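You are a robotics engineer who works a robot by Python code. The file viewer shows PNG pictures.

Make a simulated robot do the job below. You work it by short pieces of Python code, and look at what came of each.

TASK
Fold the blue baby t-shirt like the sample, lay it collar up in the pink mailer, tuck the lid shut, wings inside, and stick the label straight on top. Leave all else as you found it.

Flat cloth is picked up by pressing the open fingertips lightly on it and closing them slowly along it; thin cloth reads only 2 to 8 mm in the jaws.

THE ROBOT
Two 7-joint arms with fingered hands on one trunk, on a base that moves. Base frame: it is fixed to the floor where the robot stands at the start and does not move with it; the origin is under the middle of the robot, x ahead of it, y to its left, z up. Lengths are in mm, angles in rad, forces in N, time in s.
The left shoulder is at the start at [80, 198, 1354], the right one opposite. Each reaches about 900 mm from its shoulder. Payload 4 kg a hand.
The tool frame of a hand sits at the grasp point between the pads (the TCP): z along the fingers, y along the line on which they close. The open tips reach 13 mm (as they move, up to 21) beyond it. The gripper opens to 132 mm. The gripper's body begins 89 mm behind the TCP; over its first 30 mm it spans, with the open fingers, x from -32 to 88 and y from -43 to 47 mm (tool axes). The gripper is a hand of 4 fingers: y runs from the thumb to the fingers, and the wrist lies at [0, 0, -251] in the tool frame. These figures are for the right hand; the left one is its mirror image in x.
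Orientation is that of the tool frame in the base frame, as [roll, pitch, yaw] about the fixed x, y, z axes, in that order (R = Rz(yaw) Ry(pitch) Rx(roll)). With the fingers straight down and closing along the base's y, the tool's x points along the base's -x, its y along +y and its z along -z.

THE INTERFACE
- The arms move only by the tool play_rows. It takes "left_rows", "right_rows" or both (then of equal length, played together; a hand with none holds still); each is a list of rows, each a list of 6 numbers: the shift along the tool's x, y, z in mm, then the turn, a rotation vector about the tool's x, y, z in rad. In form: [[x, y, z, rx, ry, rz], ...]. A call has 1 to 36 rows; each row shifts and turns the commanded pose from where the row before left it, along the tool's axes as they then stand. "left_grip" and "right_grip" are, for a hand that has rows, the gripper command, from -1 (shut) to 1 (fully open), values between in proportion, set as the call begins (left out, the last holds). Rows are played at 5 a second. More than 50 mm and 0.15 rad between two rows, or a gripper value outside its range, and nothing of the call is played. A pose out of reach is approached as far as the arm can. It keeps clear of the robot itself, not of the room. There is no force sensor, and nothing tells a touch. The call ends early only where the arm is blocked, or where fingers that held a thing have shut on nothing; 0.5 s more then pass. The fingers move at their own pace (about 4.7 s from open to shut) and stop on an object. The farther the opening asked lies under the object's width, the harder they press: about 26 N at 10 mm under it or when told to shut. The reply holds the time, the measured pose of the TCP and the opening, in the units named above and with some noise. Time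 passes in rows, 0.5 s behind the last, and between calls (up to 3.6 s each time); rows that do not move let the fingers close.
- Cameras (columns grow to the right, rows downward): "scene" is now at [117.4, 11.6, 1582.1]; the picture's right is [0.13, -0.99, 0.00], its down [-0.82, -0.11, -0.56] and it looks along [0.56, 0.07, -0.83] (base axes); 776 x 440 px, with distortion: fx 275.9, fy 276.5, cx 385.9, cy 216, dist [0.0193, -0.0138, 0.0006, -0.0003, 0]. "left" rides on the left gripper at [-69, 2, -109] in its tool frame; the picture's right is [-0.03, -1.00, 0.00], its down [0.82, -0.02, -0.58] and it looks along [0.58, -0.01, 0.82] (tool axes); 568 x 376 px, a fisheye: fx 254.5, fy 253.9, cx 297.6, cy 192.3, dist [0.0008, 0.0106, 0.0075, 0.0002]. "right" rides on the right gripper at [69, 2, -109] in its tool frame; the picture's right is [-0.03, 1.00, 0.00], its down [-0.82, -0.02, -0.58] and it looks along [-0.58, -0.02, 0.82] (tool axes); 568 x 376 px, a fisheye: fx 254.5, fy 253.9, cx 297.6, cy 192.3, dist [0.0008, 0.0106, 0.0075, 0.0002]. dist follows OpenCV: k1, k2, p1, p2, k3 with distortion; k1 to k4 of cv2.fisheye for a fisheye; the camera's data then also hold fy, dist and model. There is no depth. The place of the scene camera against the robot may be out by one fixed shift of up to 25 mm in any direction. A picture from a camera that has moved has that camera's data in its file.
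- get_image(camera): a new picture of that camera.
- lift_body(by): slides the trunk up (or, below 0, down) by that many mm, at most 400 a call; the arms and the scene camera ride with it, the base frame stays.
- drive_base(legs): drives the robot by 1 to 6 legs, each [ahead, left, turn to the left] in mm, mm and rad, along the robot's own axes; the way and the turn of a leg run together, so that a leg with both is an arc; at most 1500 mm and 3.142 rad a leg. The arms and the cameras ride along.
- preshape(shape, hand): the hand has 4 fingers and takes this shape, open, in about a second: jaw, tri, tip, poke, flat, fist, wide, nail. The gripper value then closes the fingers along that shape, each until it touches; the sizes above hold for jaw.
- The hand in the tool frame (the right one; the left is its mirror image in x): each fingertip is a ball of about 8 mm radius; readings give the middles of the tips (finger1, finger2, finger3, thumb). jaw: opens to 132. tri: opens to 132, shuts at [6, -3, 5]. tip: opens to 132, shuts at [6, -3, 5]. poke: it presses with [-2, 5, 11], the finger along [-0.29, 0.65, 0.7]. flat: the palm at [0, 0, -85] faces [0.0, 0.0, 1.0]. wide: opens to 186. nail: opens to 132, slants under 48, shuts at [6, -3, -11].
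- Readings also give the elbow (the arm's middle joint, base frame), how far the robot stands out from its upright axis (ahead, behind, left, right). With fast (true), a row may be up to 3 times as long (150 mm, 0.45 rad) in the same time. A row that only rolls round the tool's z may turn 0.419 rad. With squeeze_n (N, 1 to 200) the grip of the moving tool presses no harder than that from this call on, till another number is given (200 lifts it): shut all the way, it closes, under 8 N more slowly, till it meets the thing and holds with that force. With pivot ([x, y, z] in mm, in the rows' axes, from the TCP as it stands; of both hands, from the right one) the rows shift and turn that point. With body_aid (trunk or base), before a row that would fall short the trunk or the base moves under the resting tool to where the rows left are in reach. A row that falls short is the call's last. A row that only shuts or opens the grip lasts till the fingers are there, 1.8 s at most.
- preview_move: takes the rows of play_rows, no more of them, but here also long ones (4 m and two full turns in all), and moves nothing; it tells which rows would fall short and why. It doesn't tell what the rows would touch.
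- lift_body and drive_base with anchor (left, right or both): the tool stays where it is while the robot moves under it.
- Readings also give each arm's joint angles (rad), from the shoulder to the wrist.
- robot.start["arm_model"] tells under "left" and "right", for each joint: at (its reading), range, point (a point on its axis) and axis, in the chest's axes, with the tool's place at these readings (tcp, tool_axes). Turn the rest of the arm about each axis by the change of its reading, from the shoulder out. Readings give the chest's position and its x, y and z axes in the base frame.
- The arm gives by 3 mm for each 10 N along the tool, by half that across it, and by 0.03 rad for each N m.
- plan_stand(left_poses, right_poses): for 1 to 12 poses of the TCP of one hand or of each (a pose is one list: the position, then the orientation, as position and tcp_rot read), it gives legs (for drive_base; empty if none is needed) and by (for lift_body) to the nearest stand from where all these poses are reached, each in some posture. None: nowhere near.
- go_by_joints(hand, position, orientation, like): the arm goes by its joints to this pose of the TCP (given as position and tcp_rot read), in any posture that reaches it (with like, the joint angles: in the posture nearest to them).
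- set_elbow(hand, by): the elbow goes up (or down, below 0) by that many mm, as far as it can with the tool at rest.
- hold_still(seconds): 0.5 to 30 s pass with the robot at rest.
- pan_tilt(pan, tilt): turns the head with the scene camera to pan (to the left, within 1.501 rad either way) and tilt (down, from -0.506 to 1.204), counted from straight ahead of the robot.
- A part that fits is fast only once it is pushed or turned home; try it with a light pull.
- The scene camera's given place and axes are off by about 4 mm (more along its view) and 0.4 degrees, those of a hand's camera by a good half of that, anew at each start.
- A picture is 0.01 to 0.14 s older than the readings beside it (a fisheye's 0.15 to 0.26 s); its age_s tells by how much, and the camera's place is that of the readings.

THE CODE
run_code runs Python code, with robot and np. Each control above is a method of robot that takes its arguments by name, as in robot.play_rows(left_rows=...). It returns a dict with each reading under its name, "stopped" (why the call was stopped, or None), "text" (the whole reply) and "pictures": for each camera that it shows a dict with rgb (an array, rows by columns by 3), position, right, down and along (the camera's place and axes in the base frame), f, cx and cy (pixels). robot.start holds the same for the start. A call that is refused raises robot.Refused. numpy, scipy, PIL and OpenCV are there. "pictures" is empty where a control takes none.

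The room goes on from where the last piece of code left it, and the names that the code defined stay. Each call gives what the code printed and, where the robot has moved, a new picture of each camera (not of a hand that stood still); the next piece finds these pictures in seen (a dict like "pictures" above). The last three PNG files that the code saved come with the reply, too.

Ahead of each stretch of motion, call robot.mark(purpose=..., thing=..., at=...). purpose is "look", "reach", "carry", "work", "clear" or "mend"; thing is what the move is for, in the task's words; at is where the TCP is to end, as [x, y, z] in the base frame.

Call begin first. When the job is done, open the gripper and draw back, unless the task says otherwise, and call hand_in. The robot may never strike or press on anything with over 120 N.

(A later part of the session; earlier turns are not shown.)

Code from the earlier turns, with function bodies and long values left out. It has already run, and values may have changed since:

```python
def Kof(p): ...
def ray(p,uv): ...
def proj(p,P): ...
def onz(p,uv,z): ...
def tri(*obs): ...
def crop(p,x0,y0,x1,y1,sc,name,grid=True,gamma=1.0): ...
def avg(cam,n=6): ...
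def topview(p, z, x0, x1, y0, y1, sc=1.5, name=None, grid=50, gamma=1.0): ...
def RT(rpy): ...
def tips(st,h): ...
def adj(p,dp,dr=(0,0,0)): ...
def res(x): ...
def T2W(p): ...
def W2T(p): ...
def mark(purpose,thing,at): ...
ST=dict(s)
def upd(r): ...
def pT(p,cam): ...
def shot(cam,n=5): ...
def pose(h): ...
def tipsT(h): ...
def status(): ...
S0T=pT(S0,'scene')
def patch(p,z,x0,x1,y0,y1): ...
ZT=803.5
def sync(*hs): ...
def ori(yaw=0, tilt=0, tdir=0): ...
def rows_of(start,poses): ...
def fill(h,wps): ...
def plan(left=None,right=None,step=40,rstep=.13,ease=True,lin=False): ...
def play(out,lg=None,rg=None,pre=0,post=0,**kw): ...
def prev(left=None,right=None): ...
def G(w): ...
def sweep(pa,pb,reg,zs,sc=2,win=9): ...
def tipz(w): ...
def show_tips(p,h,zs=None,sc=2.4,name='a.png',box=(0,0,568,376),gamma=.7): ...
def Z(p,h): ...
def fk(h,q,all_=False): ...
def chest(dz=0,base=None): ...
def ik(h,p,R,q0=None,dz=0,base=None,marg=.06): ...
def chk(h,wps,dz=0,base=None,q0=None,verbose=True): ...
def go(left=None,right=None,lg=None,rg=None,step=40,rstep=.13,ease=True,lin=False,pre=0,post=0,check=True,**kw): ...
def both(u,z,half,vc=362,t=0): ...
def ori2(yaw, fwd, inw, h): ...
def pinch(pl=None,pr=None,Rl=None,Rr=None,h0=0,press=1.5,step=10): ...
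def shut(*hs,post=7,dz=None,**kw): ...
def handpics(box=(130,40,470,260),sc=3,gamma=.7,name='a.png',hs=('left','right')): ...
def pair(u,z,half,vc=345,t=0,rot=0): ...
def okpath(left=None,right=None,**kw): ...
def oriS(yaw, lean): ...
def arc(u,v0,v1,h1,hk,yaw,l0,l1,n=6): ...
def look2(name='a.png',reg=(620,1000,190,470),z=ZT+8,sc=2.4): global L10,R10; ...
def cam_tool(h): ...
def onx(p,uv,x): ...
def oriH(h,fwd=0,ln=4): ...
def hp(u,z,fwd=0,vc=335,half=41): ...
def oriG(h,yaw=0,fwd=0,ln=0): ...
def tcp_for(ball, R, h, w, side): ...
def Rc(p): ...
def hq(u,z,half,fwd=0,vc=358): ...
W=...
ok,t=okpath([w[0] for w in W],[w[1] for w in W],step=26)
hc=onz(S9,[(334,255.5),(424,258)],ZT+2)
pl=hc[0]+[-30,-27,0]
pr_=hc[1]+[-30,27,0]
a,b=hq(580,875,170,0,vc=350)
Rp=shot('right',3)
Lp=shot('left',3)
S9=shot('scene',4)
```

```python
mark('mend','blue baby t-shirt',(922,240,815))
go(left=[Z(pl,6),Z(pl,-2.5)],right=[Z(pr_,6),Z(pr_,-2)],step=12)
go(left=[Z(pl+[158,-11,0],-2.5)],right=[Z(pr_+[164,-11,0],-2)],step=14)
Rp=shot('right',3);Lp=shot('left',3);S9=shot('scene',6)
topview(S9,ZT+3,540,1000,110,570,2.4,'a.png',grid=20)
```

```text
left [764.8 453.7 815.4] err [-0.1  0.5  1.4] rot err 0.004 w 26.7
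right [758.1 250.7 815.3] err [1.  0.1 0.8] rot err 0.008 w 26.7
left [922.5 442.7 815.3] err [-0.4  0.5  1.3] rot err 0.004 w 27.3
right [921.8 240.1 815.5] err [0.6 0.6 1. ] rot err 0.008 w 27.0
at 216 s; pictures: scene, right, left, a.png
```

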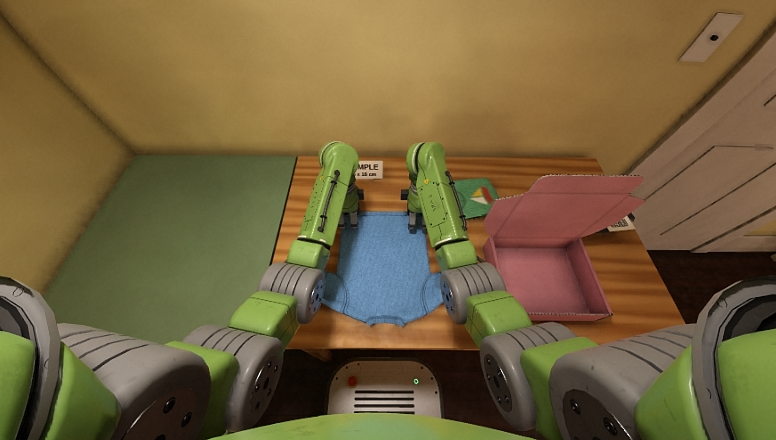

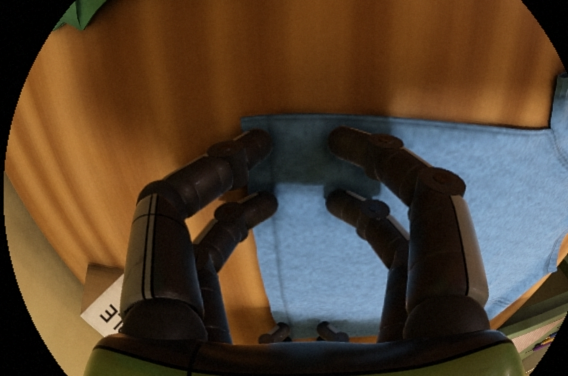

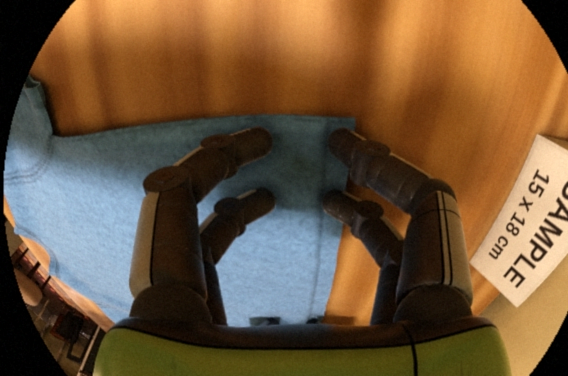

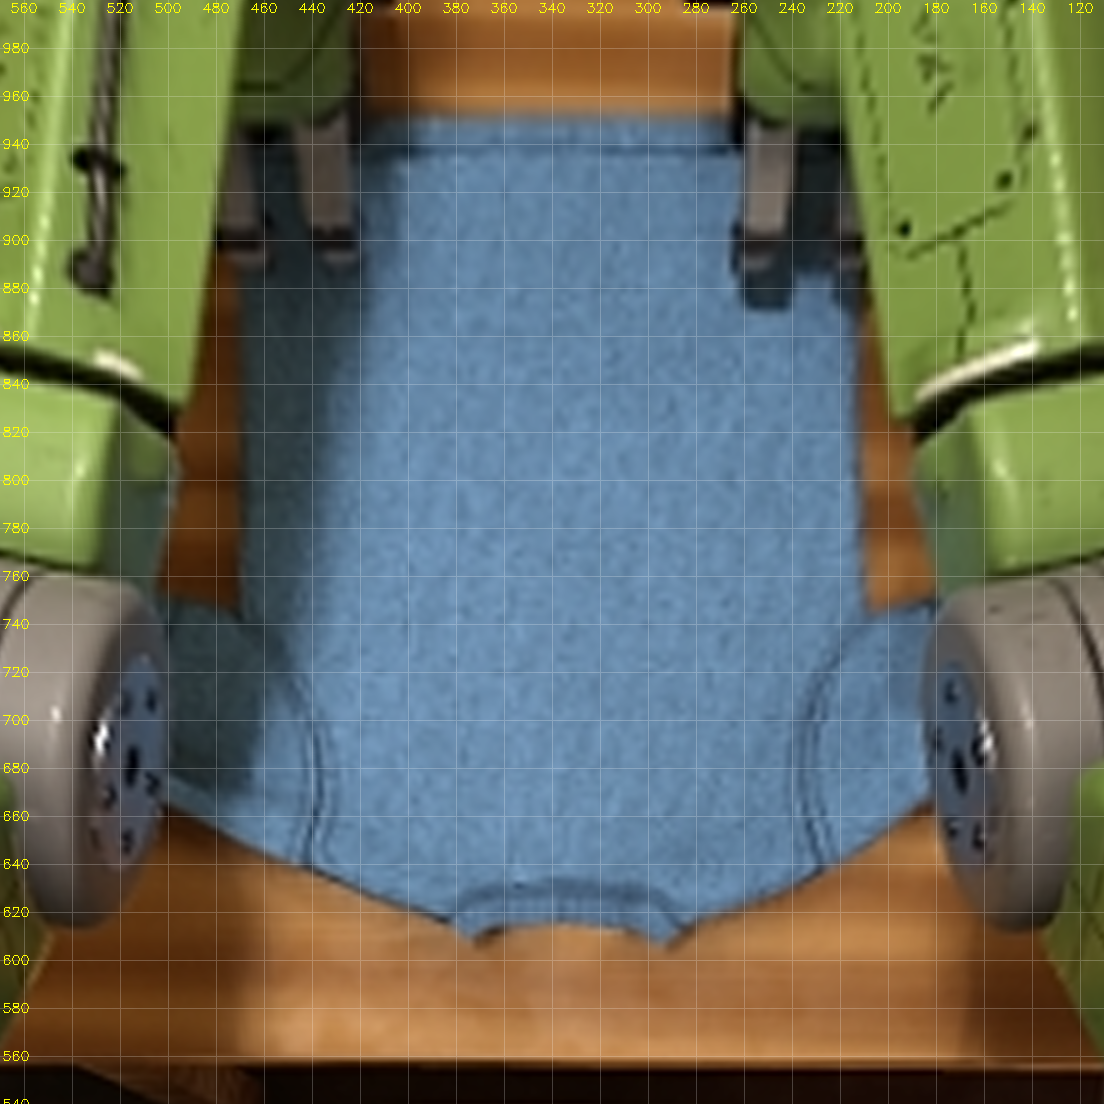

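```python
status()
```

```text
left [922.5 442.7 815.3] x [0.0, -1.0, 0.0] z [-0.0, -0.0, -1.0] w 27.3 jaw q [-0.19, 0.24, 0.46, 1.07, 0.79, -2.22, -2.16]
right [921.8 240.1 815.5] x [-0.01, -1.0, 0.0] z [-0.0, -0.0, -1.0] w 27.0 jaw q [-0.21, 0.26, 0.42, 1.1, 2.34, 2.23, -0.58]
base [369.8 337.6] -0.003 chest z 1308.0 t 215.7
at 216 s; pictures: none, as the robot has not moved
```

```python
S=shot('scene')
topview(S,808,560,1120,80,620,sc=1.8,name='a.png',grid=50,gamma=0.8)
from PIL import Image
Image.fromarray(S['rgb']).resize((1552,880),Image.LANCZOS).save('b.png')
Lp=shot('left'); Rp=shot('right')
im=np.concatenate([Lp['rgb'],Rp['rgb']],1)
Image.fromarray(im).resize((im.shape[1]*3//2,im.shape[0]*3//2),Image.LANCZOS).save('c.png')
```

```text
at 216 s; pictures: a.png, b.png, c.png
```

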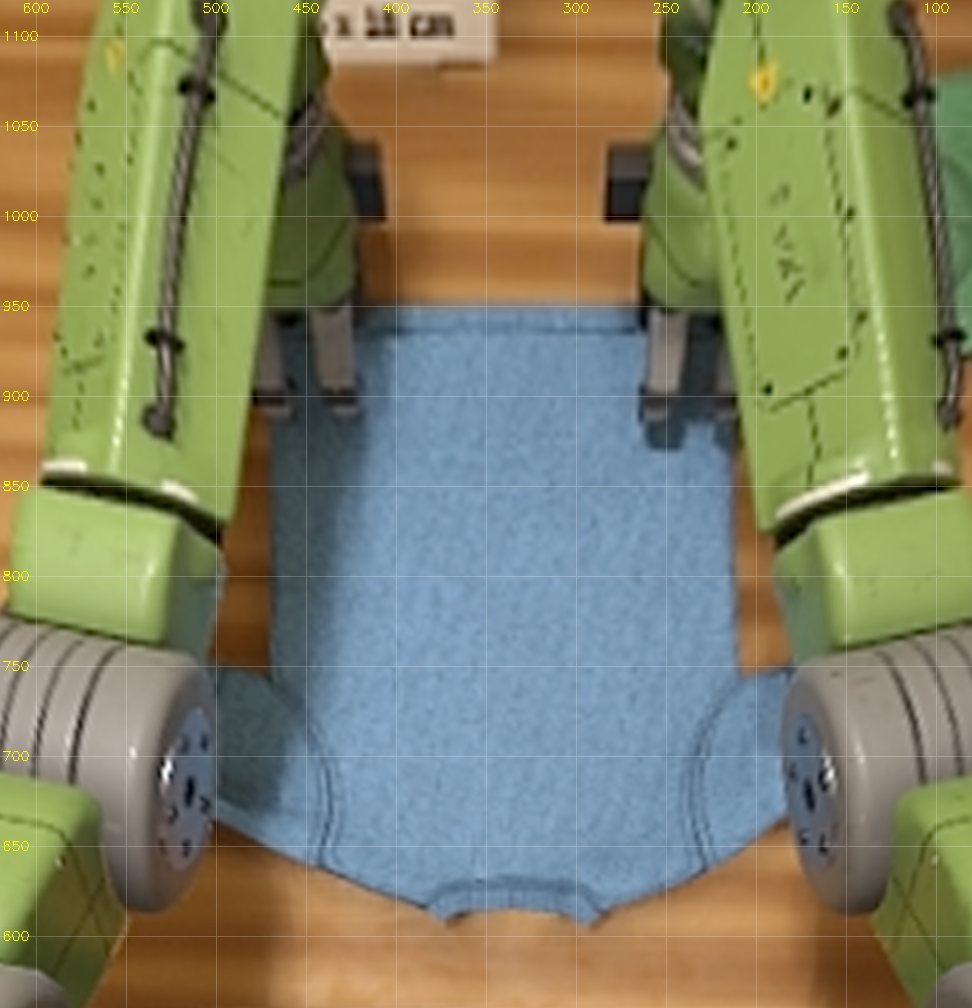

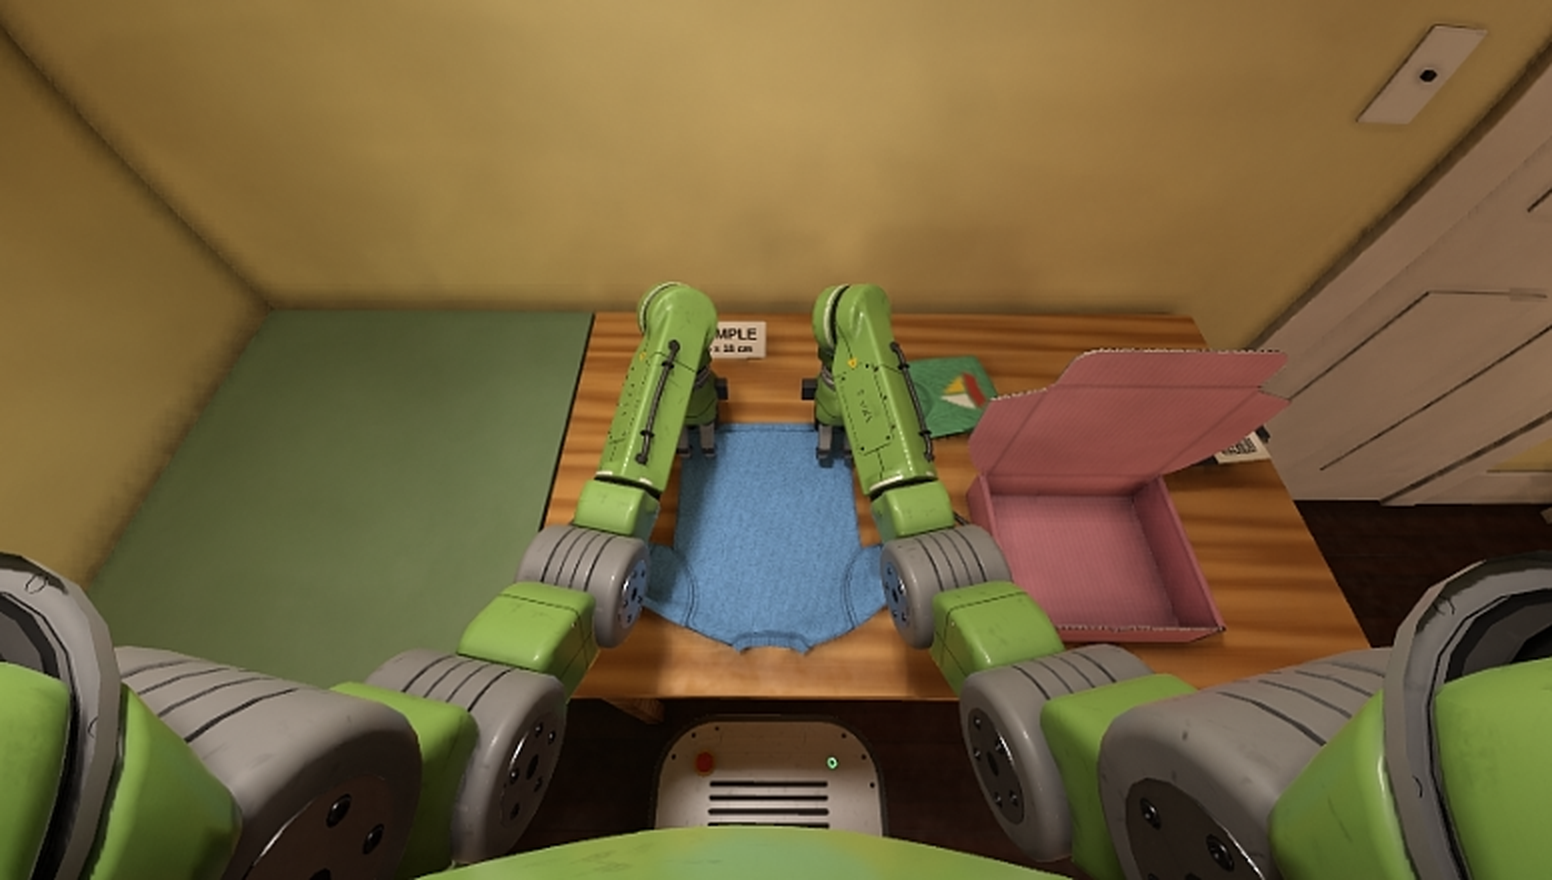

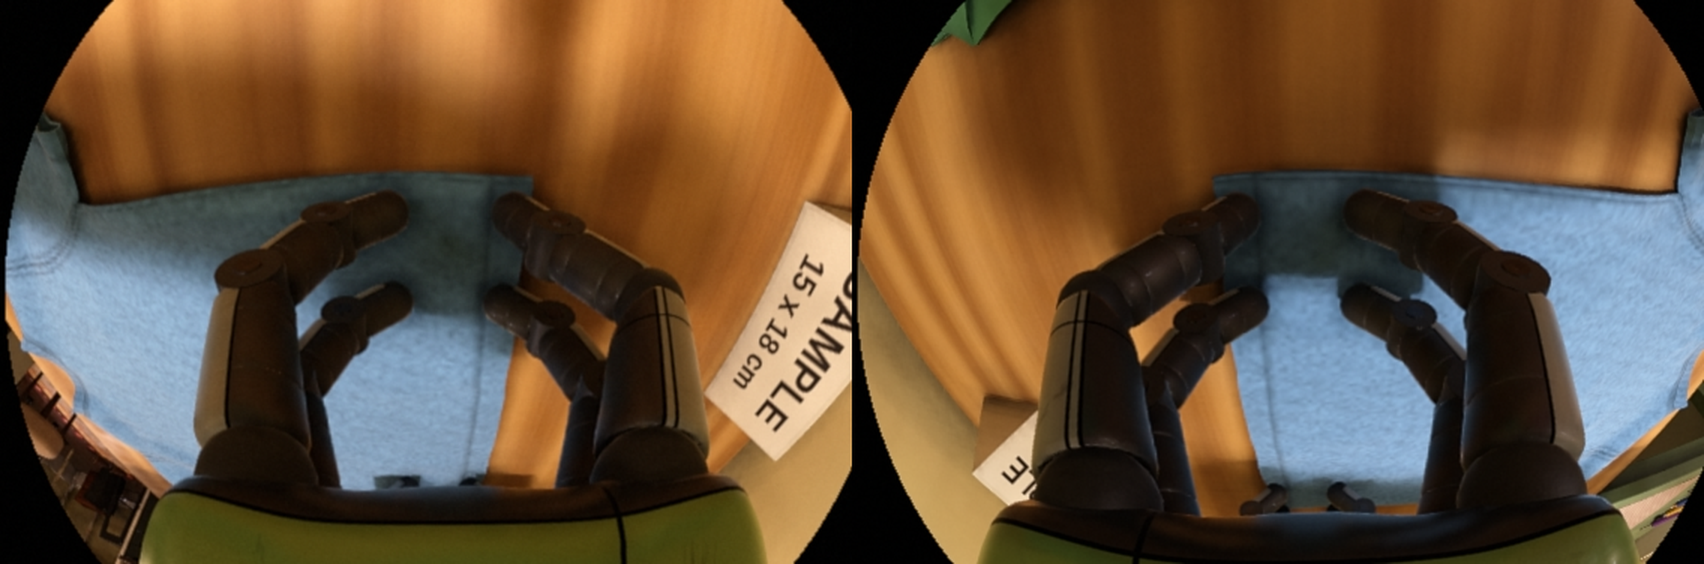

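```python
topview(Lp,805,600,980,400,600,sc=2.5,name='a.png',grid=20,gamma=0.6)
topview(Rp,805,600,980,80,280,sc=2.5,name='b.png',grid=20,gamma=0.6)
a=Image.open('a.png'); b=Image.open('b.png')
im=Image.new('RGB',(a.width+b.width,a.height)); im.paste(a,(0,0)); im.paste(b,(a.width,0)); im.save('a.png')
topview(S0T,805,560,1150,-100,640,sc=1.5,name='b.png',grid=50,gamma=0.9)
print(arc(900,442,390,9,0.85,0,0,20))
print(oriS(0,20).round(2), oriS(-180,10).round(2))
print(hp(900,820,20))
```

```text
[(array([900. , 438.5, 829. ]), array([[-1. ,  0. ,  0. ],
       [ 0. ,  1. ,  0.1],
       [ 0. ,  0.1, -1. ]])), (array([900. , 429. , 838.6]), array([[-1. ,  0. ,  0. ],
       [ 0. ,  1. ,  0.1],
       [ 0. ,  0.1, -1. ]])), (array([900. , 416. , 843.1]), array([[-1. ,  0. ,  0. ],
       [ 0. ,  1. ,  0.2],
       [ 0. ,  0.2, -1. ]])), (array([900. , 403. , 841.6]), array([[-1. ,  0. ,  0. ],
       [ 0. ,  1. ,  0.2],
       [ 0. ,  0.2, -1. ]])), (array([900. , 393.5, 835. ]), array([[-1. ,  0. ,  0. ],
       [ 0. ,  1. ,  0.3],
       [ 0. ,  0.3, -1. ]])), (array([900. , 390. , 825.5]), array([[-1. ,  0. ,  0. ],
       [ 0. ,  0.9,  0.3],
       [ 0. ,  0.3, -0.9]]))]
[[-1.   0.   0. ]
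 [ 0.   0.9  0.3]
 [ 0.   0.3 -0.9]] [[ 1.   0.   0. ]
 [ 0.  -1.   0.2]
 [ 0.  -0.2 -1. ]]
((array([900, 376, 820]), array([[-0. , -0.9,  0.3],
       [-1. , -0. , -0.1],
       [ 0.1, -0.3, -0.9]])), (array([900, 294, 820]), array([[ 0. , -0.9,  0.3],
       [-1. ,  0. ,  0.1],
       [-0.1, -0.3, -0.9]])))
at 216 s; pictures: a.png, b.png
```

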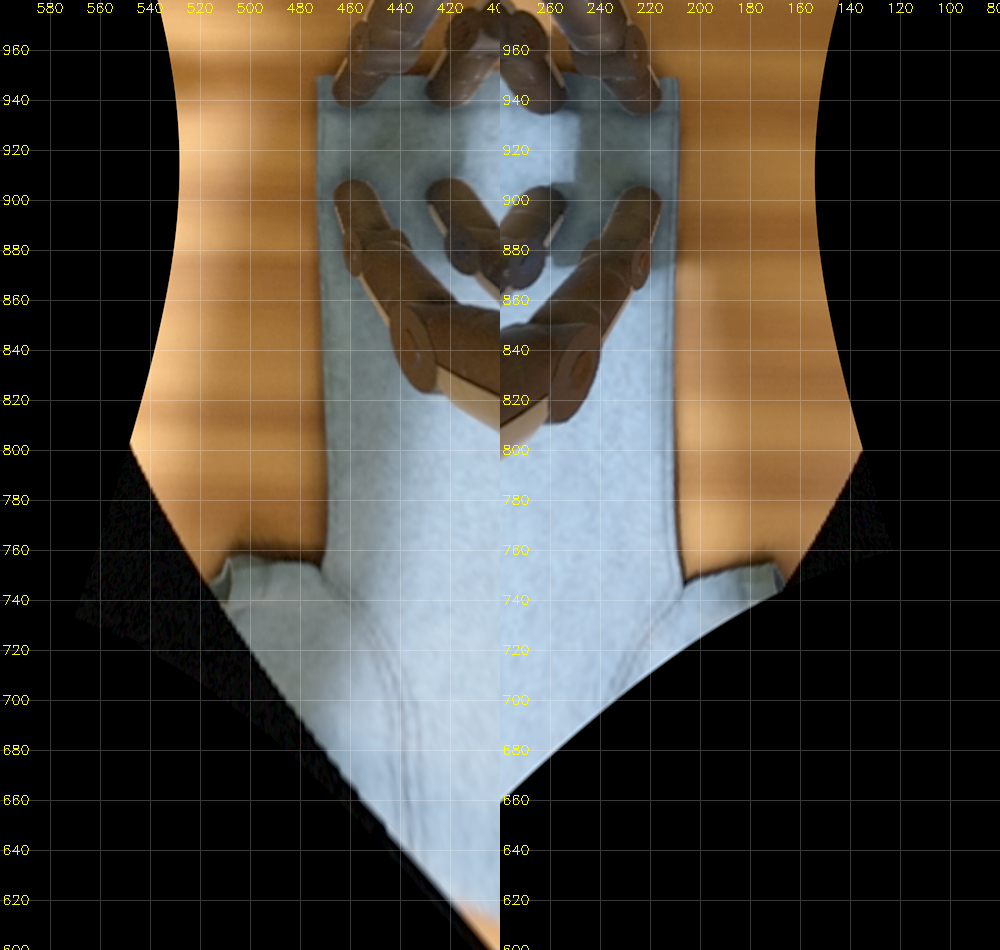

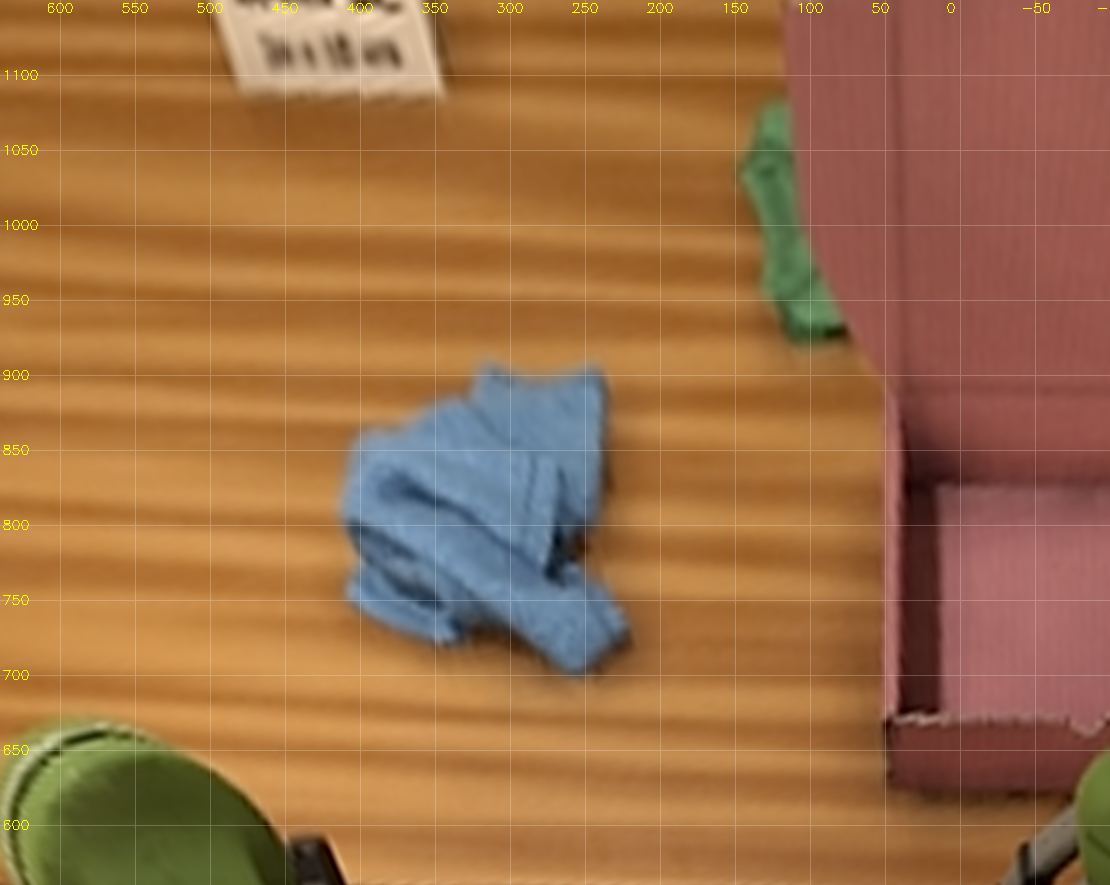

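```python
mark('reach','left sleeve and hem corner of the blue t-shirt',(705,512,815))
L=[((921,443,845),ori(-270)),((800,490,865),ori(-220)),((705,512,850),ori(-180))]
R=[((921,242,845),ori(90)),((918,340,862),ori(45)),((916,459,845),ori(0))]
go(left=L,right=R,lg=G(31),rg=G(31))
status()
S=shot('scene'); Lp=shot('left'); Rp=shot('right')
topview(S,805,560,1020,120,620,sc=1.8,name='a.png',grid=50,gamma=0.8)
topview(Lp,805,600,860,400,600,sc=3.5,name='b.png',grid=20,gamma=0.6)
topview(Rp,805,800,1000,360,540,sc=3.5,name='c.png',grid=20,gamma=0.6)
```

```text
left [704.8 513.5 849.3] err [-0.2  1.5 -0.7] rot err 0.009 w 30.0
right [917.5 458.3 843. ] err [ 1.5 -0.7 -2. ] rot err 0.005 w 31.1
left [704.8 513.5 849.3] x [1.0, 0.0, -0.01] z [-0.01, -0.01, -1.0] w 30.0 jaw q [-0.09, -0.84, 1.12, 1.6, 0.92, -2.41, -0.56]
right [917.5 458.3 843. ] x [-1.0, 0.0, 0.0] z [-0.0, -0.0, -1.0] w 31.1 jaw q [-0.6, 0.73, 0.08, 0.9, 2.42, 2.11, 1.45]
base [369.8 337.6] -0.003 chest z 1306.6 t 219.9
at 220 s; pictures: scene, right, left, a.png, b.png, c.png
```

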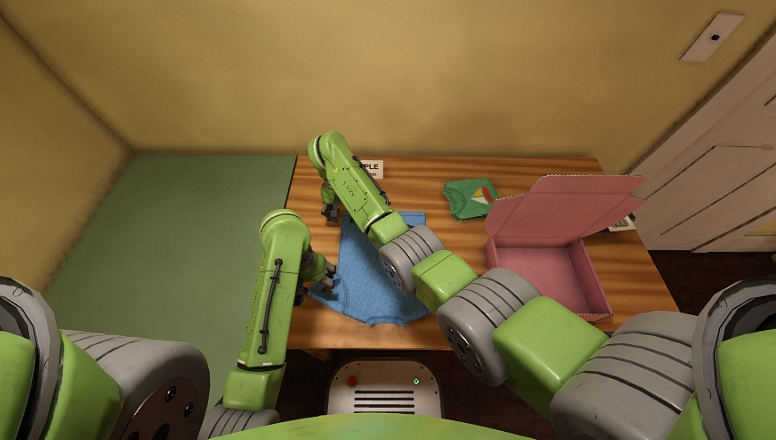

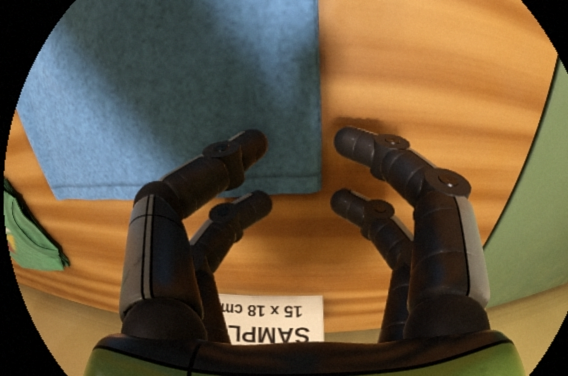

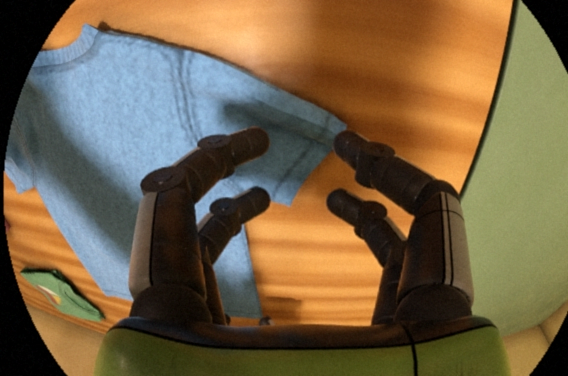

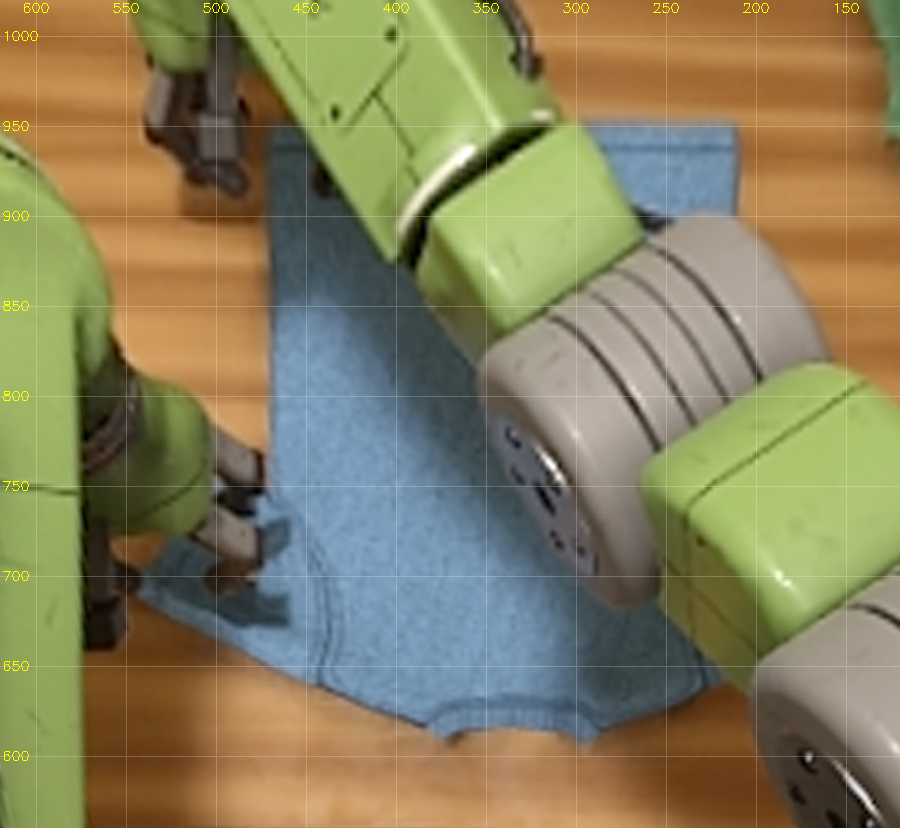

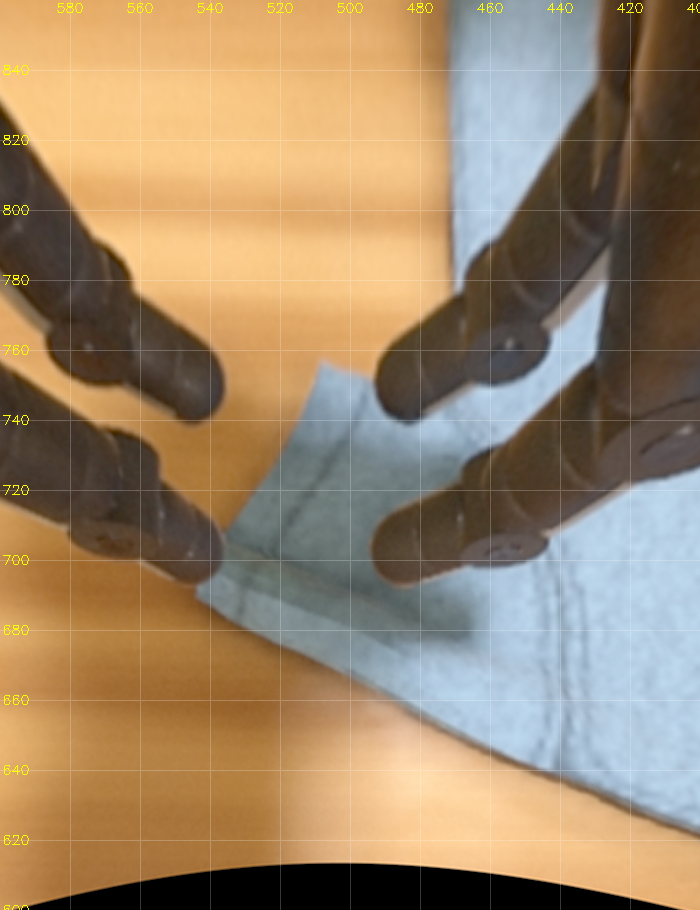

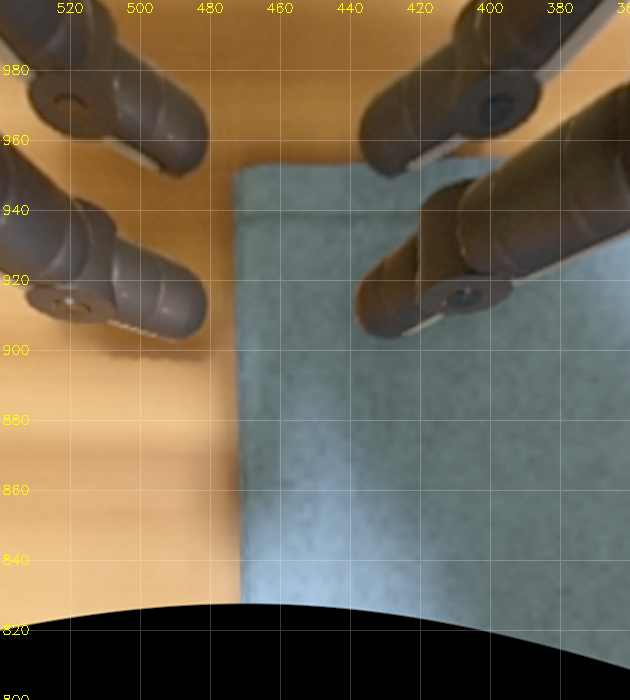

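```python
mark('reach','left sleeve and hem corner of the blue t-shirt',(716,501,815))
go(left=[((715,515,826),ori(-180)),((716,515.5,814.8),ori(-180))],right=[((918,460.5,826),ori(0)),((918,460.5,814.8),ori(0))],step=14)
go(left=[((716,501,814.8),ori(-180))],right=[((918,446,814.8),ori(0))],lg=-1,rg=-1,step=2.8,ease=False,post=4,check=False)
status()
print(tipsT('left')); print(tipsT('right'))
handpics()
```

```text
left [715.6 516.4 815.4] err [-0.4  0.9  0.6] rot err 0.009 w 30.0
right [919.8 460.  815. ] err [ 1.8 -0.5  0.2] rot err 0.007 w 31.3
left [715.5 502.2 815.6] err [-0.5  1.2  0.8] rot err 0.010 w 0.0
right [920.3 446.3 815.6] err [2.3 0.3 0.8] rot err 0.004 w 0.0
left [715.5 502.2 815.6] x [1.0, 0.0, -0.01] z [-0.01, -0.01, -1.0] w 0.0 jaw q [-0.12, -0.75, 1.02, 1.54, 0.83, -2.28, -0.61]
right [920.3 446.3 815.6] x [-1.0, 0.0, -0.0] z [0.0, -0.0, -1.0] w 0.0 jaw q [-0.57, 0.73, 0.03, 0.87, 2.48, 2.0, 1.49]
base [369.8 337.6] -0.003 chest z 1306.6 t 223.7
[[696.9 491.6 811.1]
 [733.1 494.3 809.3]
 [734.1 509.7 808.7]
 [697.4 507.  809.2]]
[[902.5 454.9 809.9]
 [937.7 452.3 809.6]
 [938.2 437.7 810.6]
 [902.4 440.3 810.9]]
at 224 s; pictures: scene, right, left, a.png
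```

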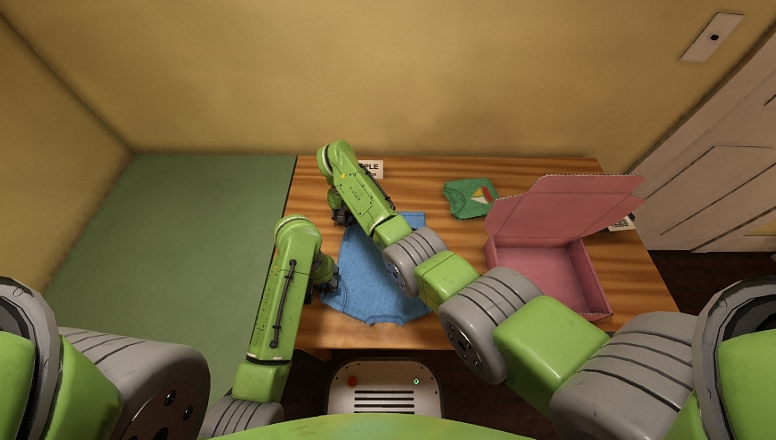

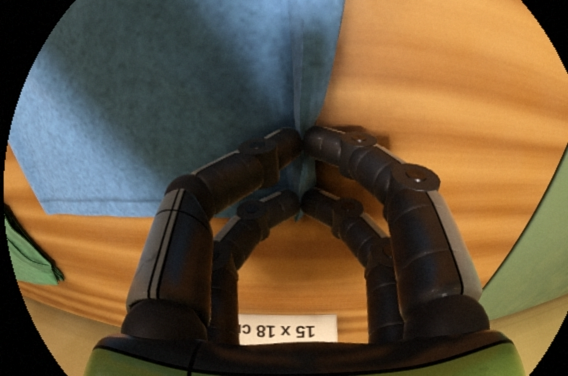

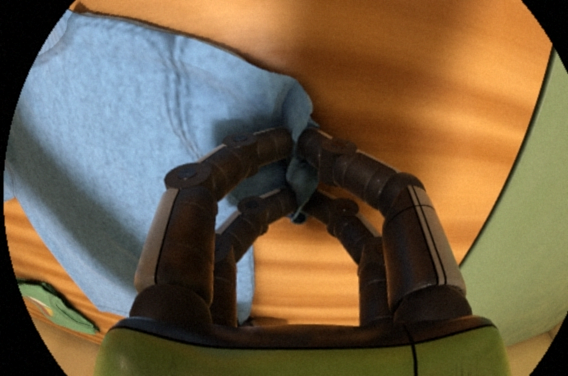

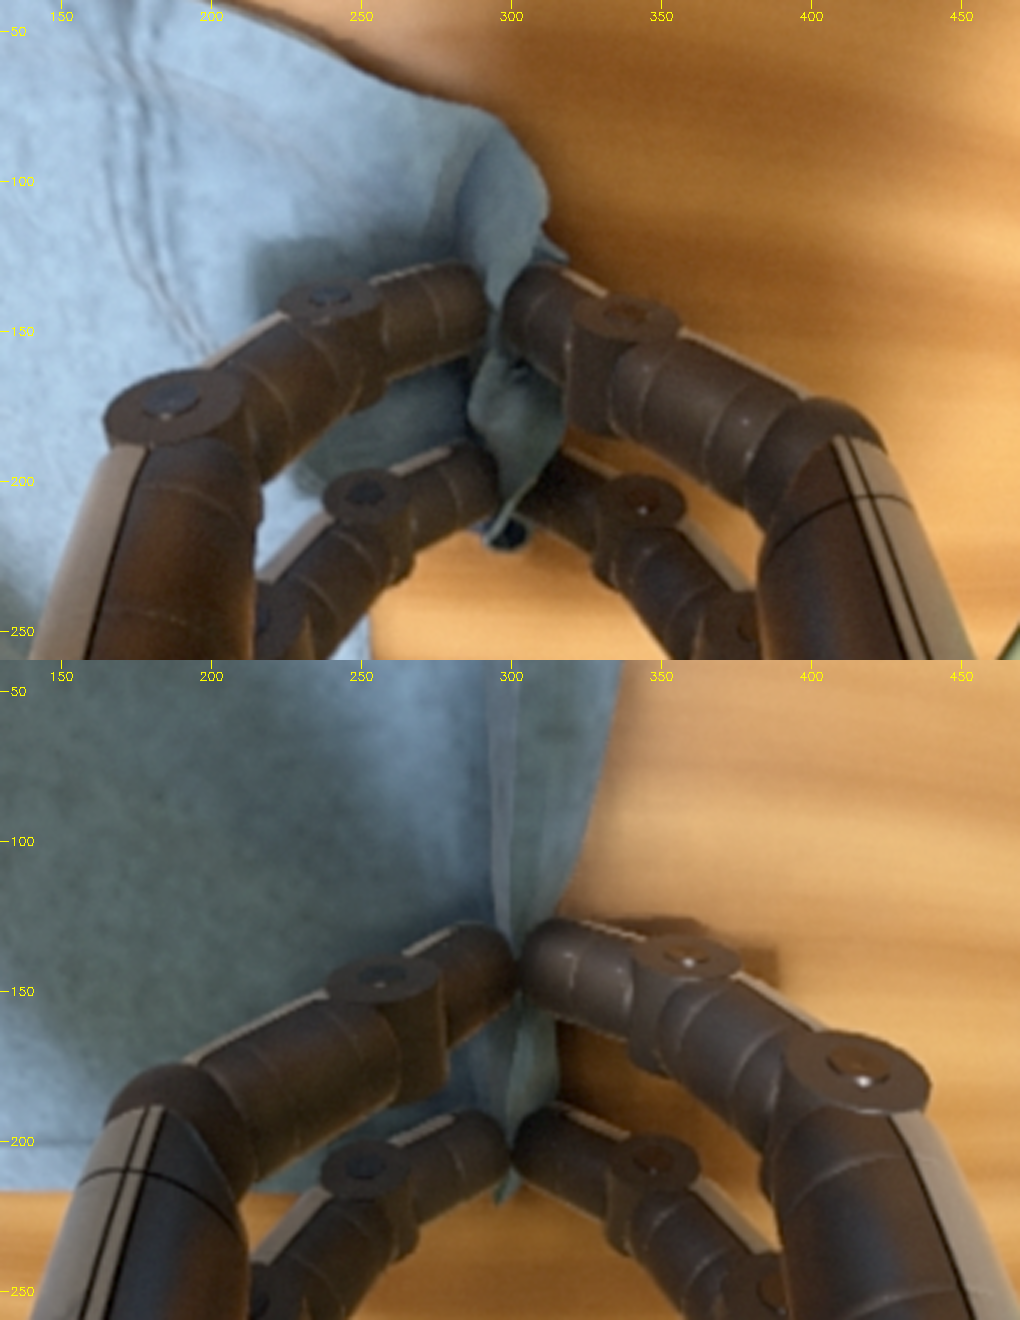

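```python
mark('work','left side of the blue t-shirt (fold)',(716,343,826))
go(left=arc(716,501,343,9,0.8,-180,0,-10),right=arc(918,446,385,8,0.88,0,0,20),step=22)
status()
print(tipsT('left')); print(tipsT('right'))
S=shot('scene'); Lp=shot('left'); Rp=shot('right')
topview(S,808,560,1020,120,620,sc=1.8,name='a.png',grid=50,gamma=0.8)
topview(Lp,808,590,860,260,480,sc=3.5,name='b.png',grid=20,gamma=0.6)
topview(Rp,808,760,1000,300,480,sc=3.5,name='c.png',grid=20,gamma=0.6)
```

```text
left [716.2 344.  825.5] err [ 0.2  1.  -0. ] rot err 0.010 w 0.0
right [919.1 384.  823.3] err [ 1.1 -1.  -1.2] rot err 0.011 w 0.0
left [716.2 344.  825.5] x [1.0, 0.0, -0.01] z [-0.01, -0.18, -0.98] w 0.0 jaw q [-0.5, -0.63, 1.05, 1.4, 0.91, -2.15, -0.28]
right [919.1 384.  823.3] x [-1.0, 0.01, 0.01] z [-0.0, 0.34, -0.94] w 0.0 jaw q [-0.32, 0.44, 0.1, 1.24, 2.78, 2.05, 1.26]
base [369.8 337.6] -0.003 chest z 1308.2 t 226.6
[[697.7 332.7 822.9]
 [733.9 335.1 820.7]
 [734.8 350.1 817.4]
 [698.2 347.6 818.4]]
[[901.3 394.2 821. ]
 [936.5 391.7 819.6]
 [936.9 377.6 815.6]
 [901.1 380.1 817. ]]
at 227 s; pictures: scene, right, left, a.png, b.png, c.png
```

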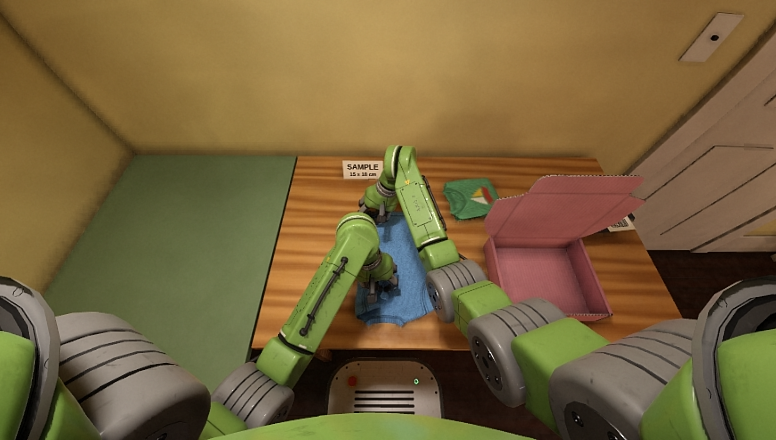

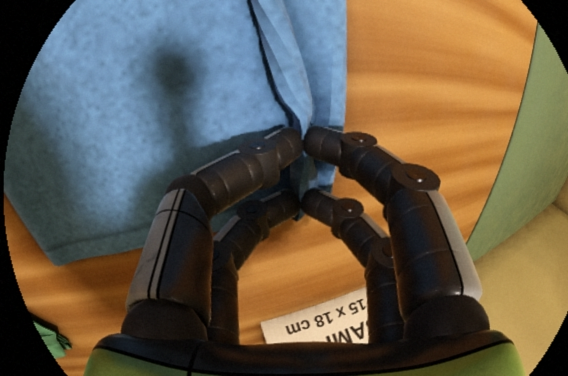

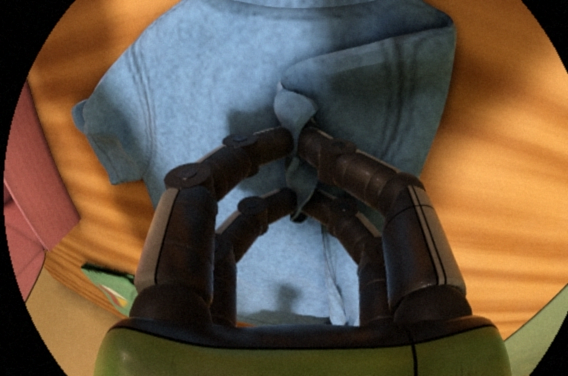

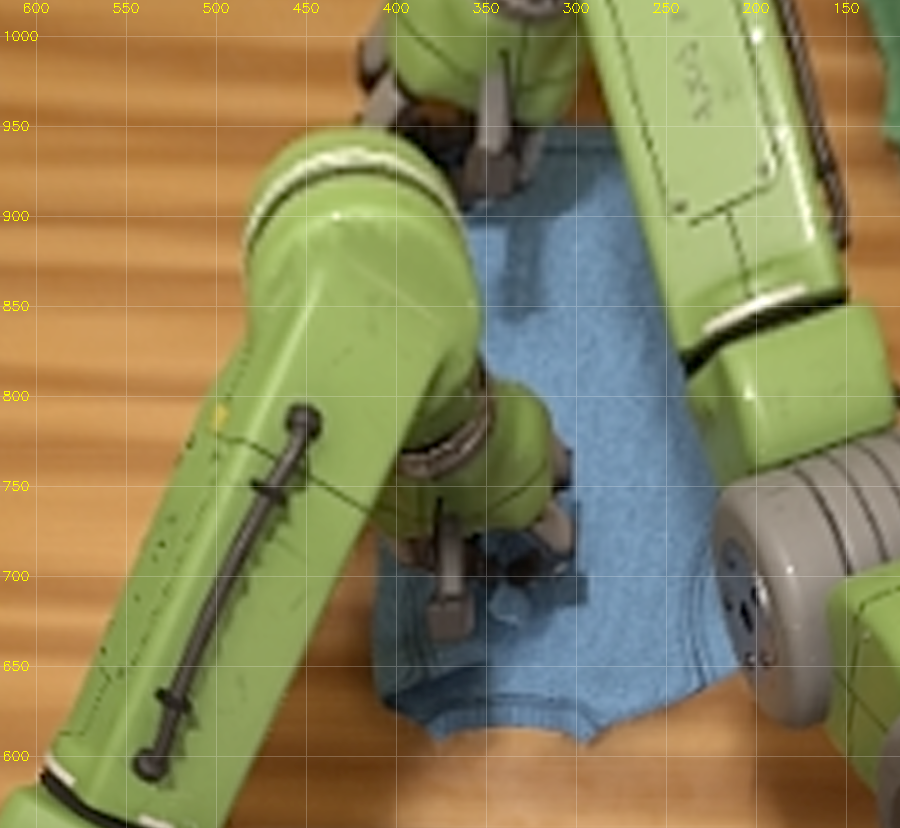

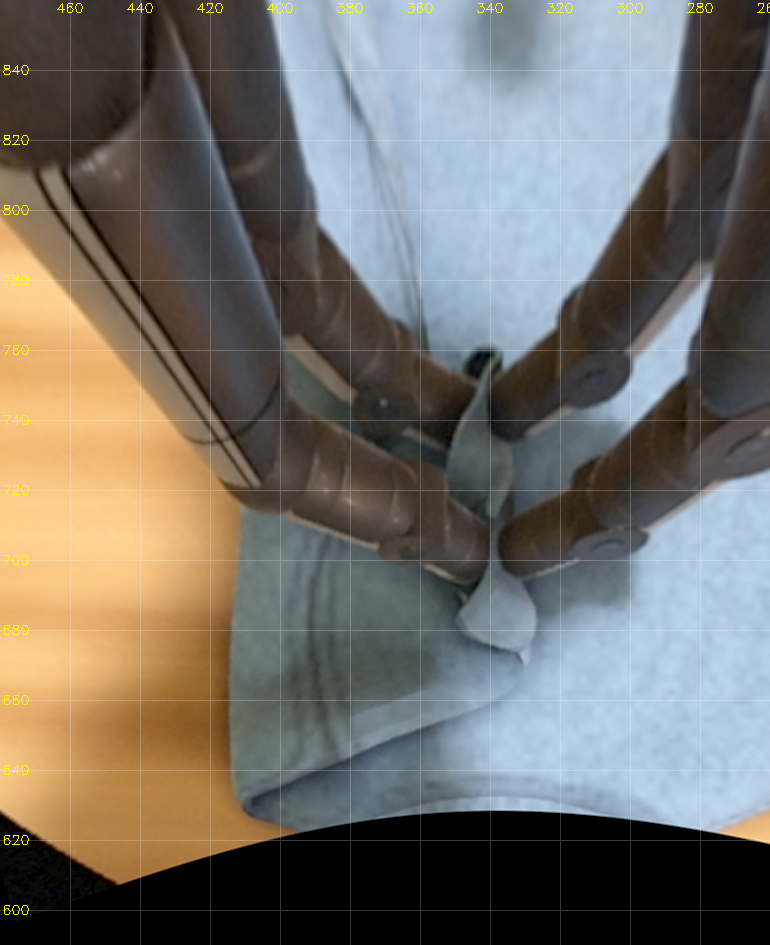

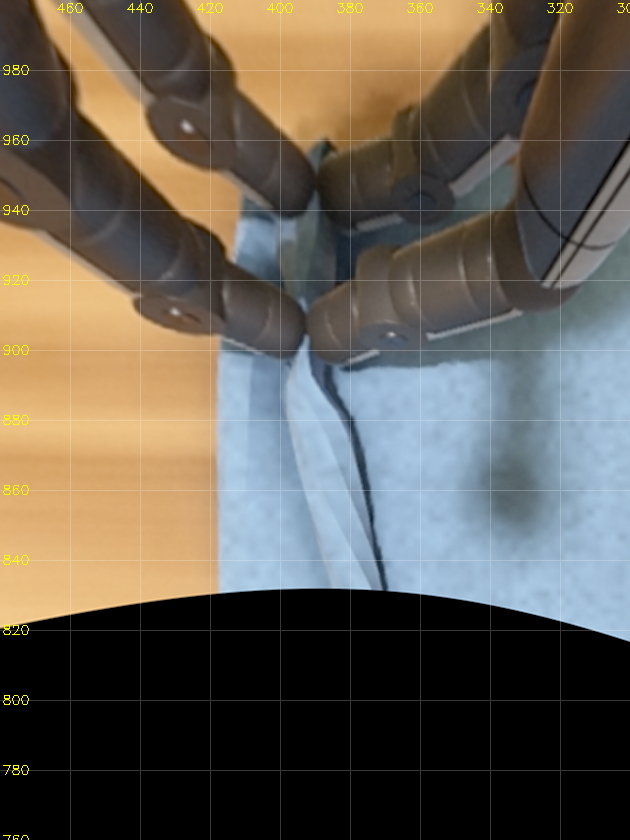

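```python
mark('work','left side of the blue t-shirt (fold)',(716,337,824))
go(left=[((716,337,824),oriS(-180,-8))],right=[((918,377,823.5),oriS(0,14))],step=8,ease=False)
mark('clear','left side of the blue t-shirt',(716,312,850))
go(left=[((716,330,823),oriS(-180,-6))],right=[((918,371,823),oriS(0,8))],lg=G(26),rg=G(26),step=1.3,ease=False,check=False)
print(ST['left']['opening'] if 'opening' in ST['left'] else ST['left'].keys())
status()
handpics()
```

```text
left [715.8 338.1 824.4] err [-0.2  1.1  0.4] rot err 0.008 w 0.0
right [918.9 376.  820.9] err [ 0.9 -1.  -2.6] rot err 0.005 w 0.0
left [716.3 330.7 822.7] err [ 0.3  0.7 -0.3] rot err 0.007 w 19.4
right [918.6 370.  820. ] err [ 0.6 -1.  -3. ] rot err 0.006 w 19.7
Traceback (most recent call last):
  File "code77", line 5, in <module>
    print(ST['left']['opening'] if 'opening' in ST['left'] else ST['left'].keys())
                                                ~~^^^^^^^^
KeyError: 'left'
at 230 s; pictures: scene, right, left
```

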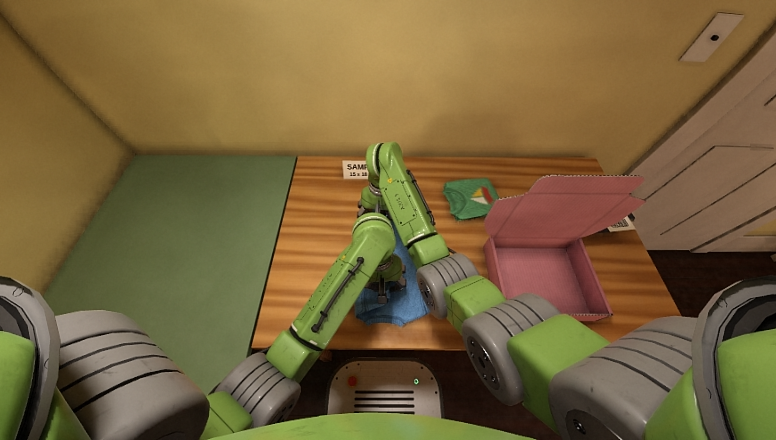

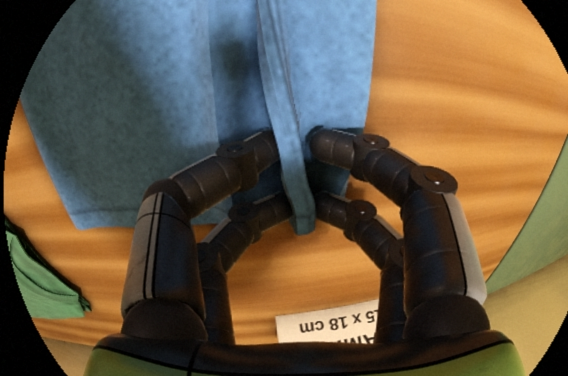

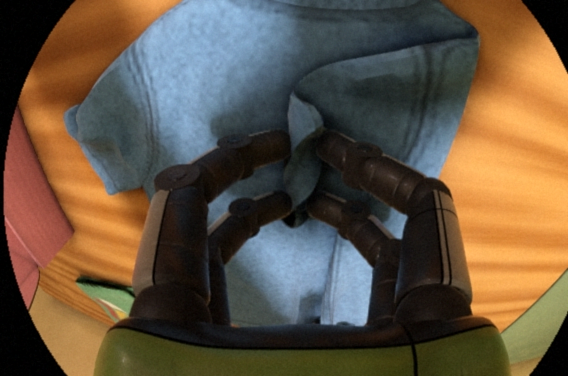

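```python
sync(); status()
print(tipsT('left')); print(tipsT('right'))
handpics(box=(130,20,490,260))
Lp=shot('left'); Rp=shot('right')
topview(Lp,810,590,860,260,480,sc=3.5,name='b.png',grid=20,gamma=0.6)
topview(Rp,810,760,1000,300,480,sc=3.5,name='c.png',grid=20,gamma=0.6)
```

```text
left [716.3 330.7 822.7] x [1.0, 0.0, -0.0] z [-0.0, -0.11, -0.99] w 19.4 jaw q [-0.59, -0.58, 1.06, 1.33, 0.86, -2.18, -0.19]
right [918.6 370.  820. ] x [-1.0, -0.0, 0.0] z [-0.01, 0.14, -0.99] w 19.7 jaw q [-0.39, 0.48, 0.13, 1.18, 2.52, 2.15, 1.24]
base [369.8 337.6] -0.003 chest z 1308.2 t 229.9
[[698.3 317.2 820. ]
 [734.8 318.3 819.9]
 [733.8 343.  817.9]
 [698.1 346.  817.2]]
[[900.6 383.3 819.3]
 [936.  383.7 817.1]
 [936.5 359.1 814.2]
 [900.5 355.2 814.1]]
at 230 s; pictures: a.png, b.png, c.png
```

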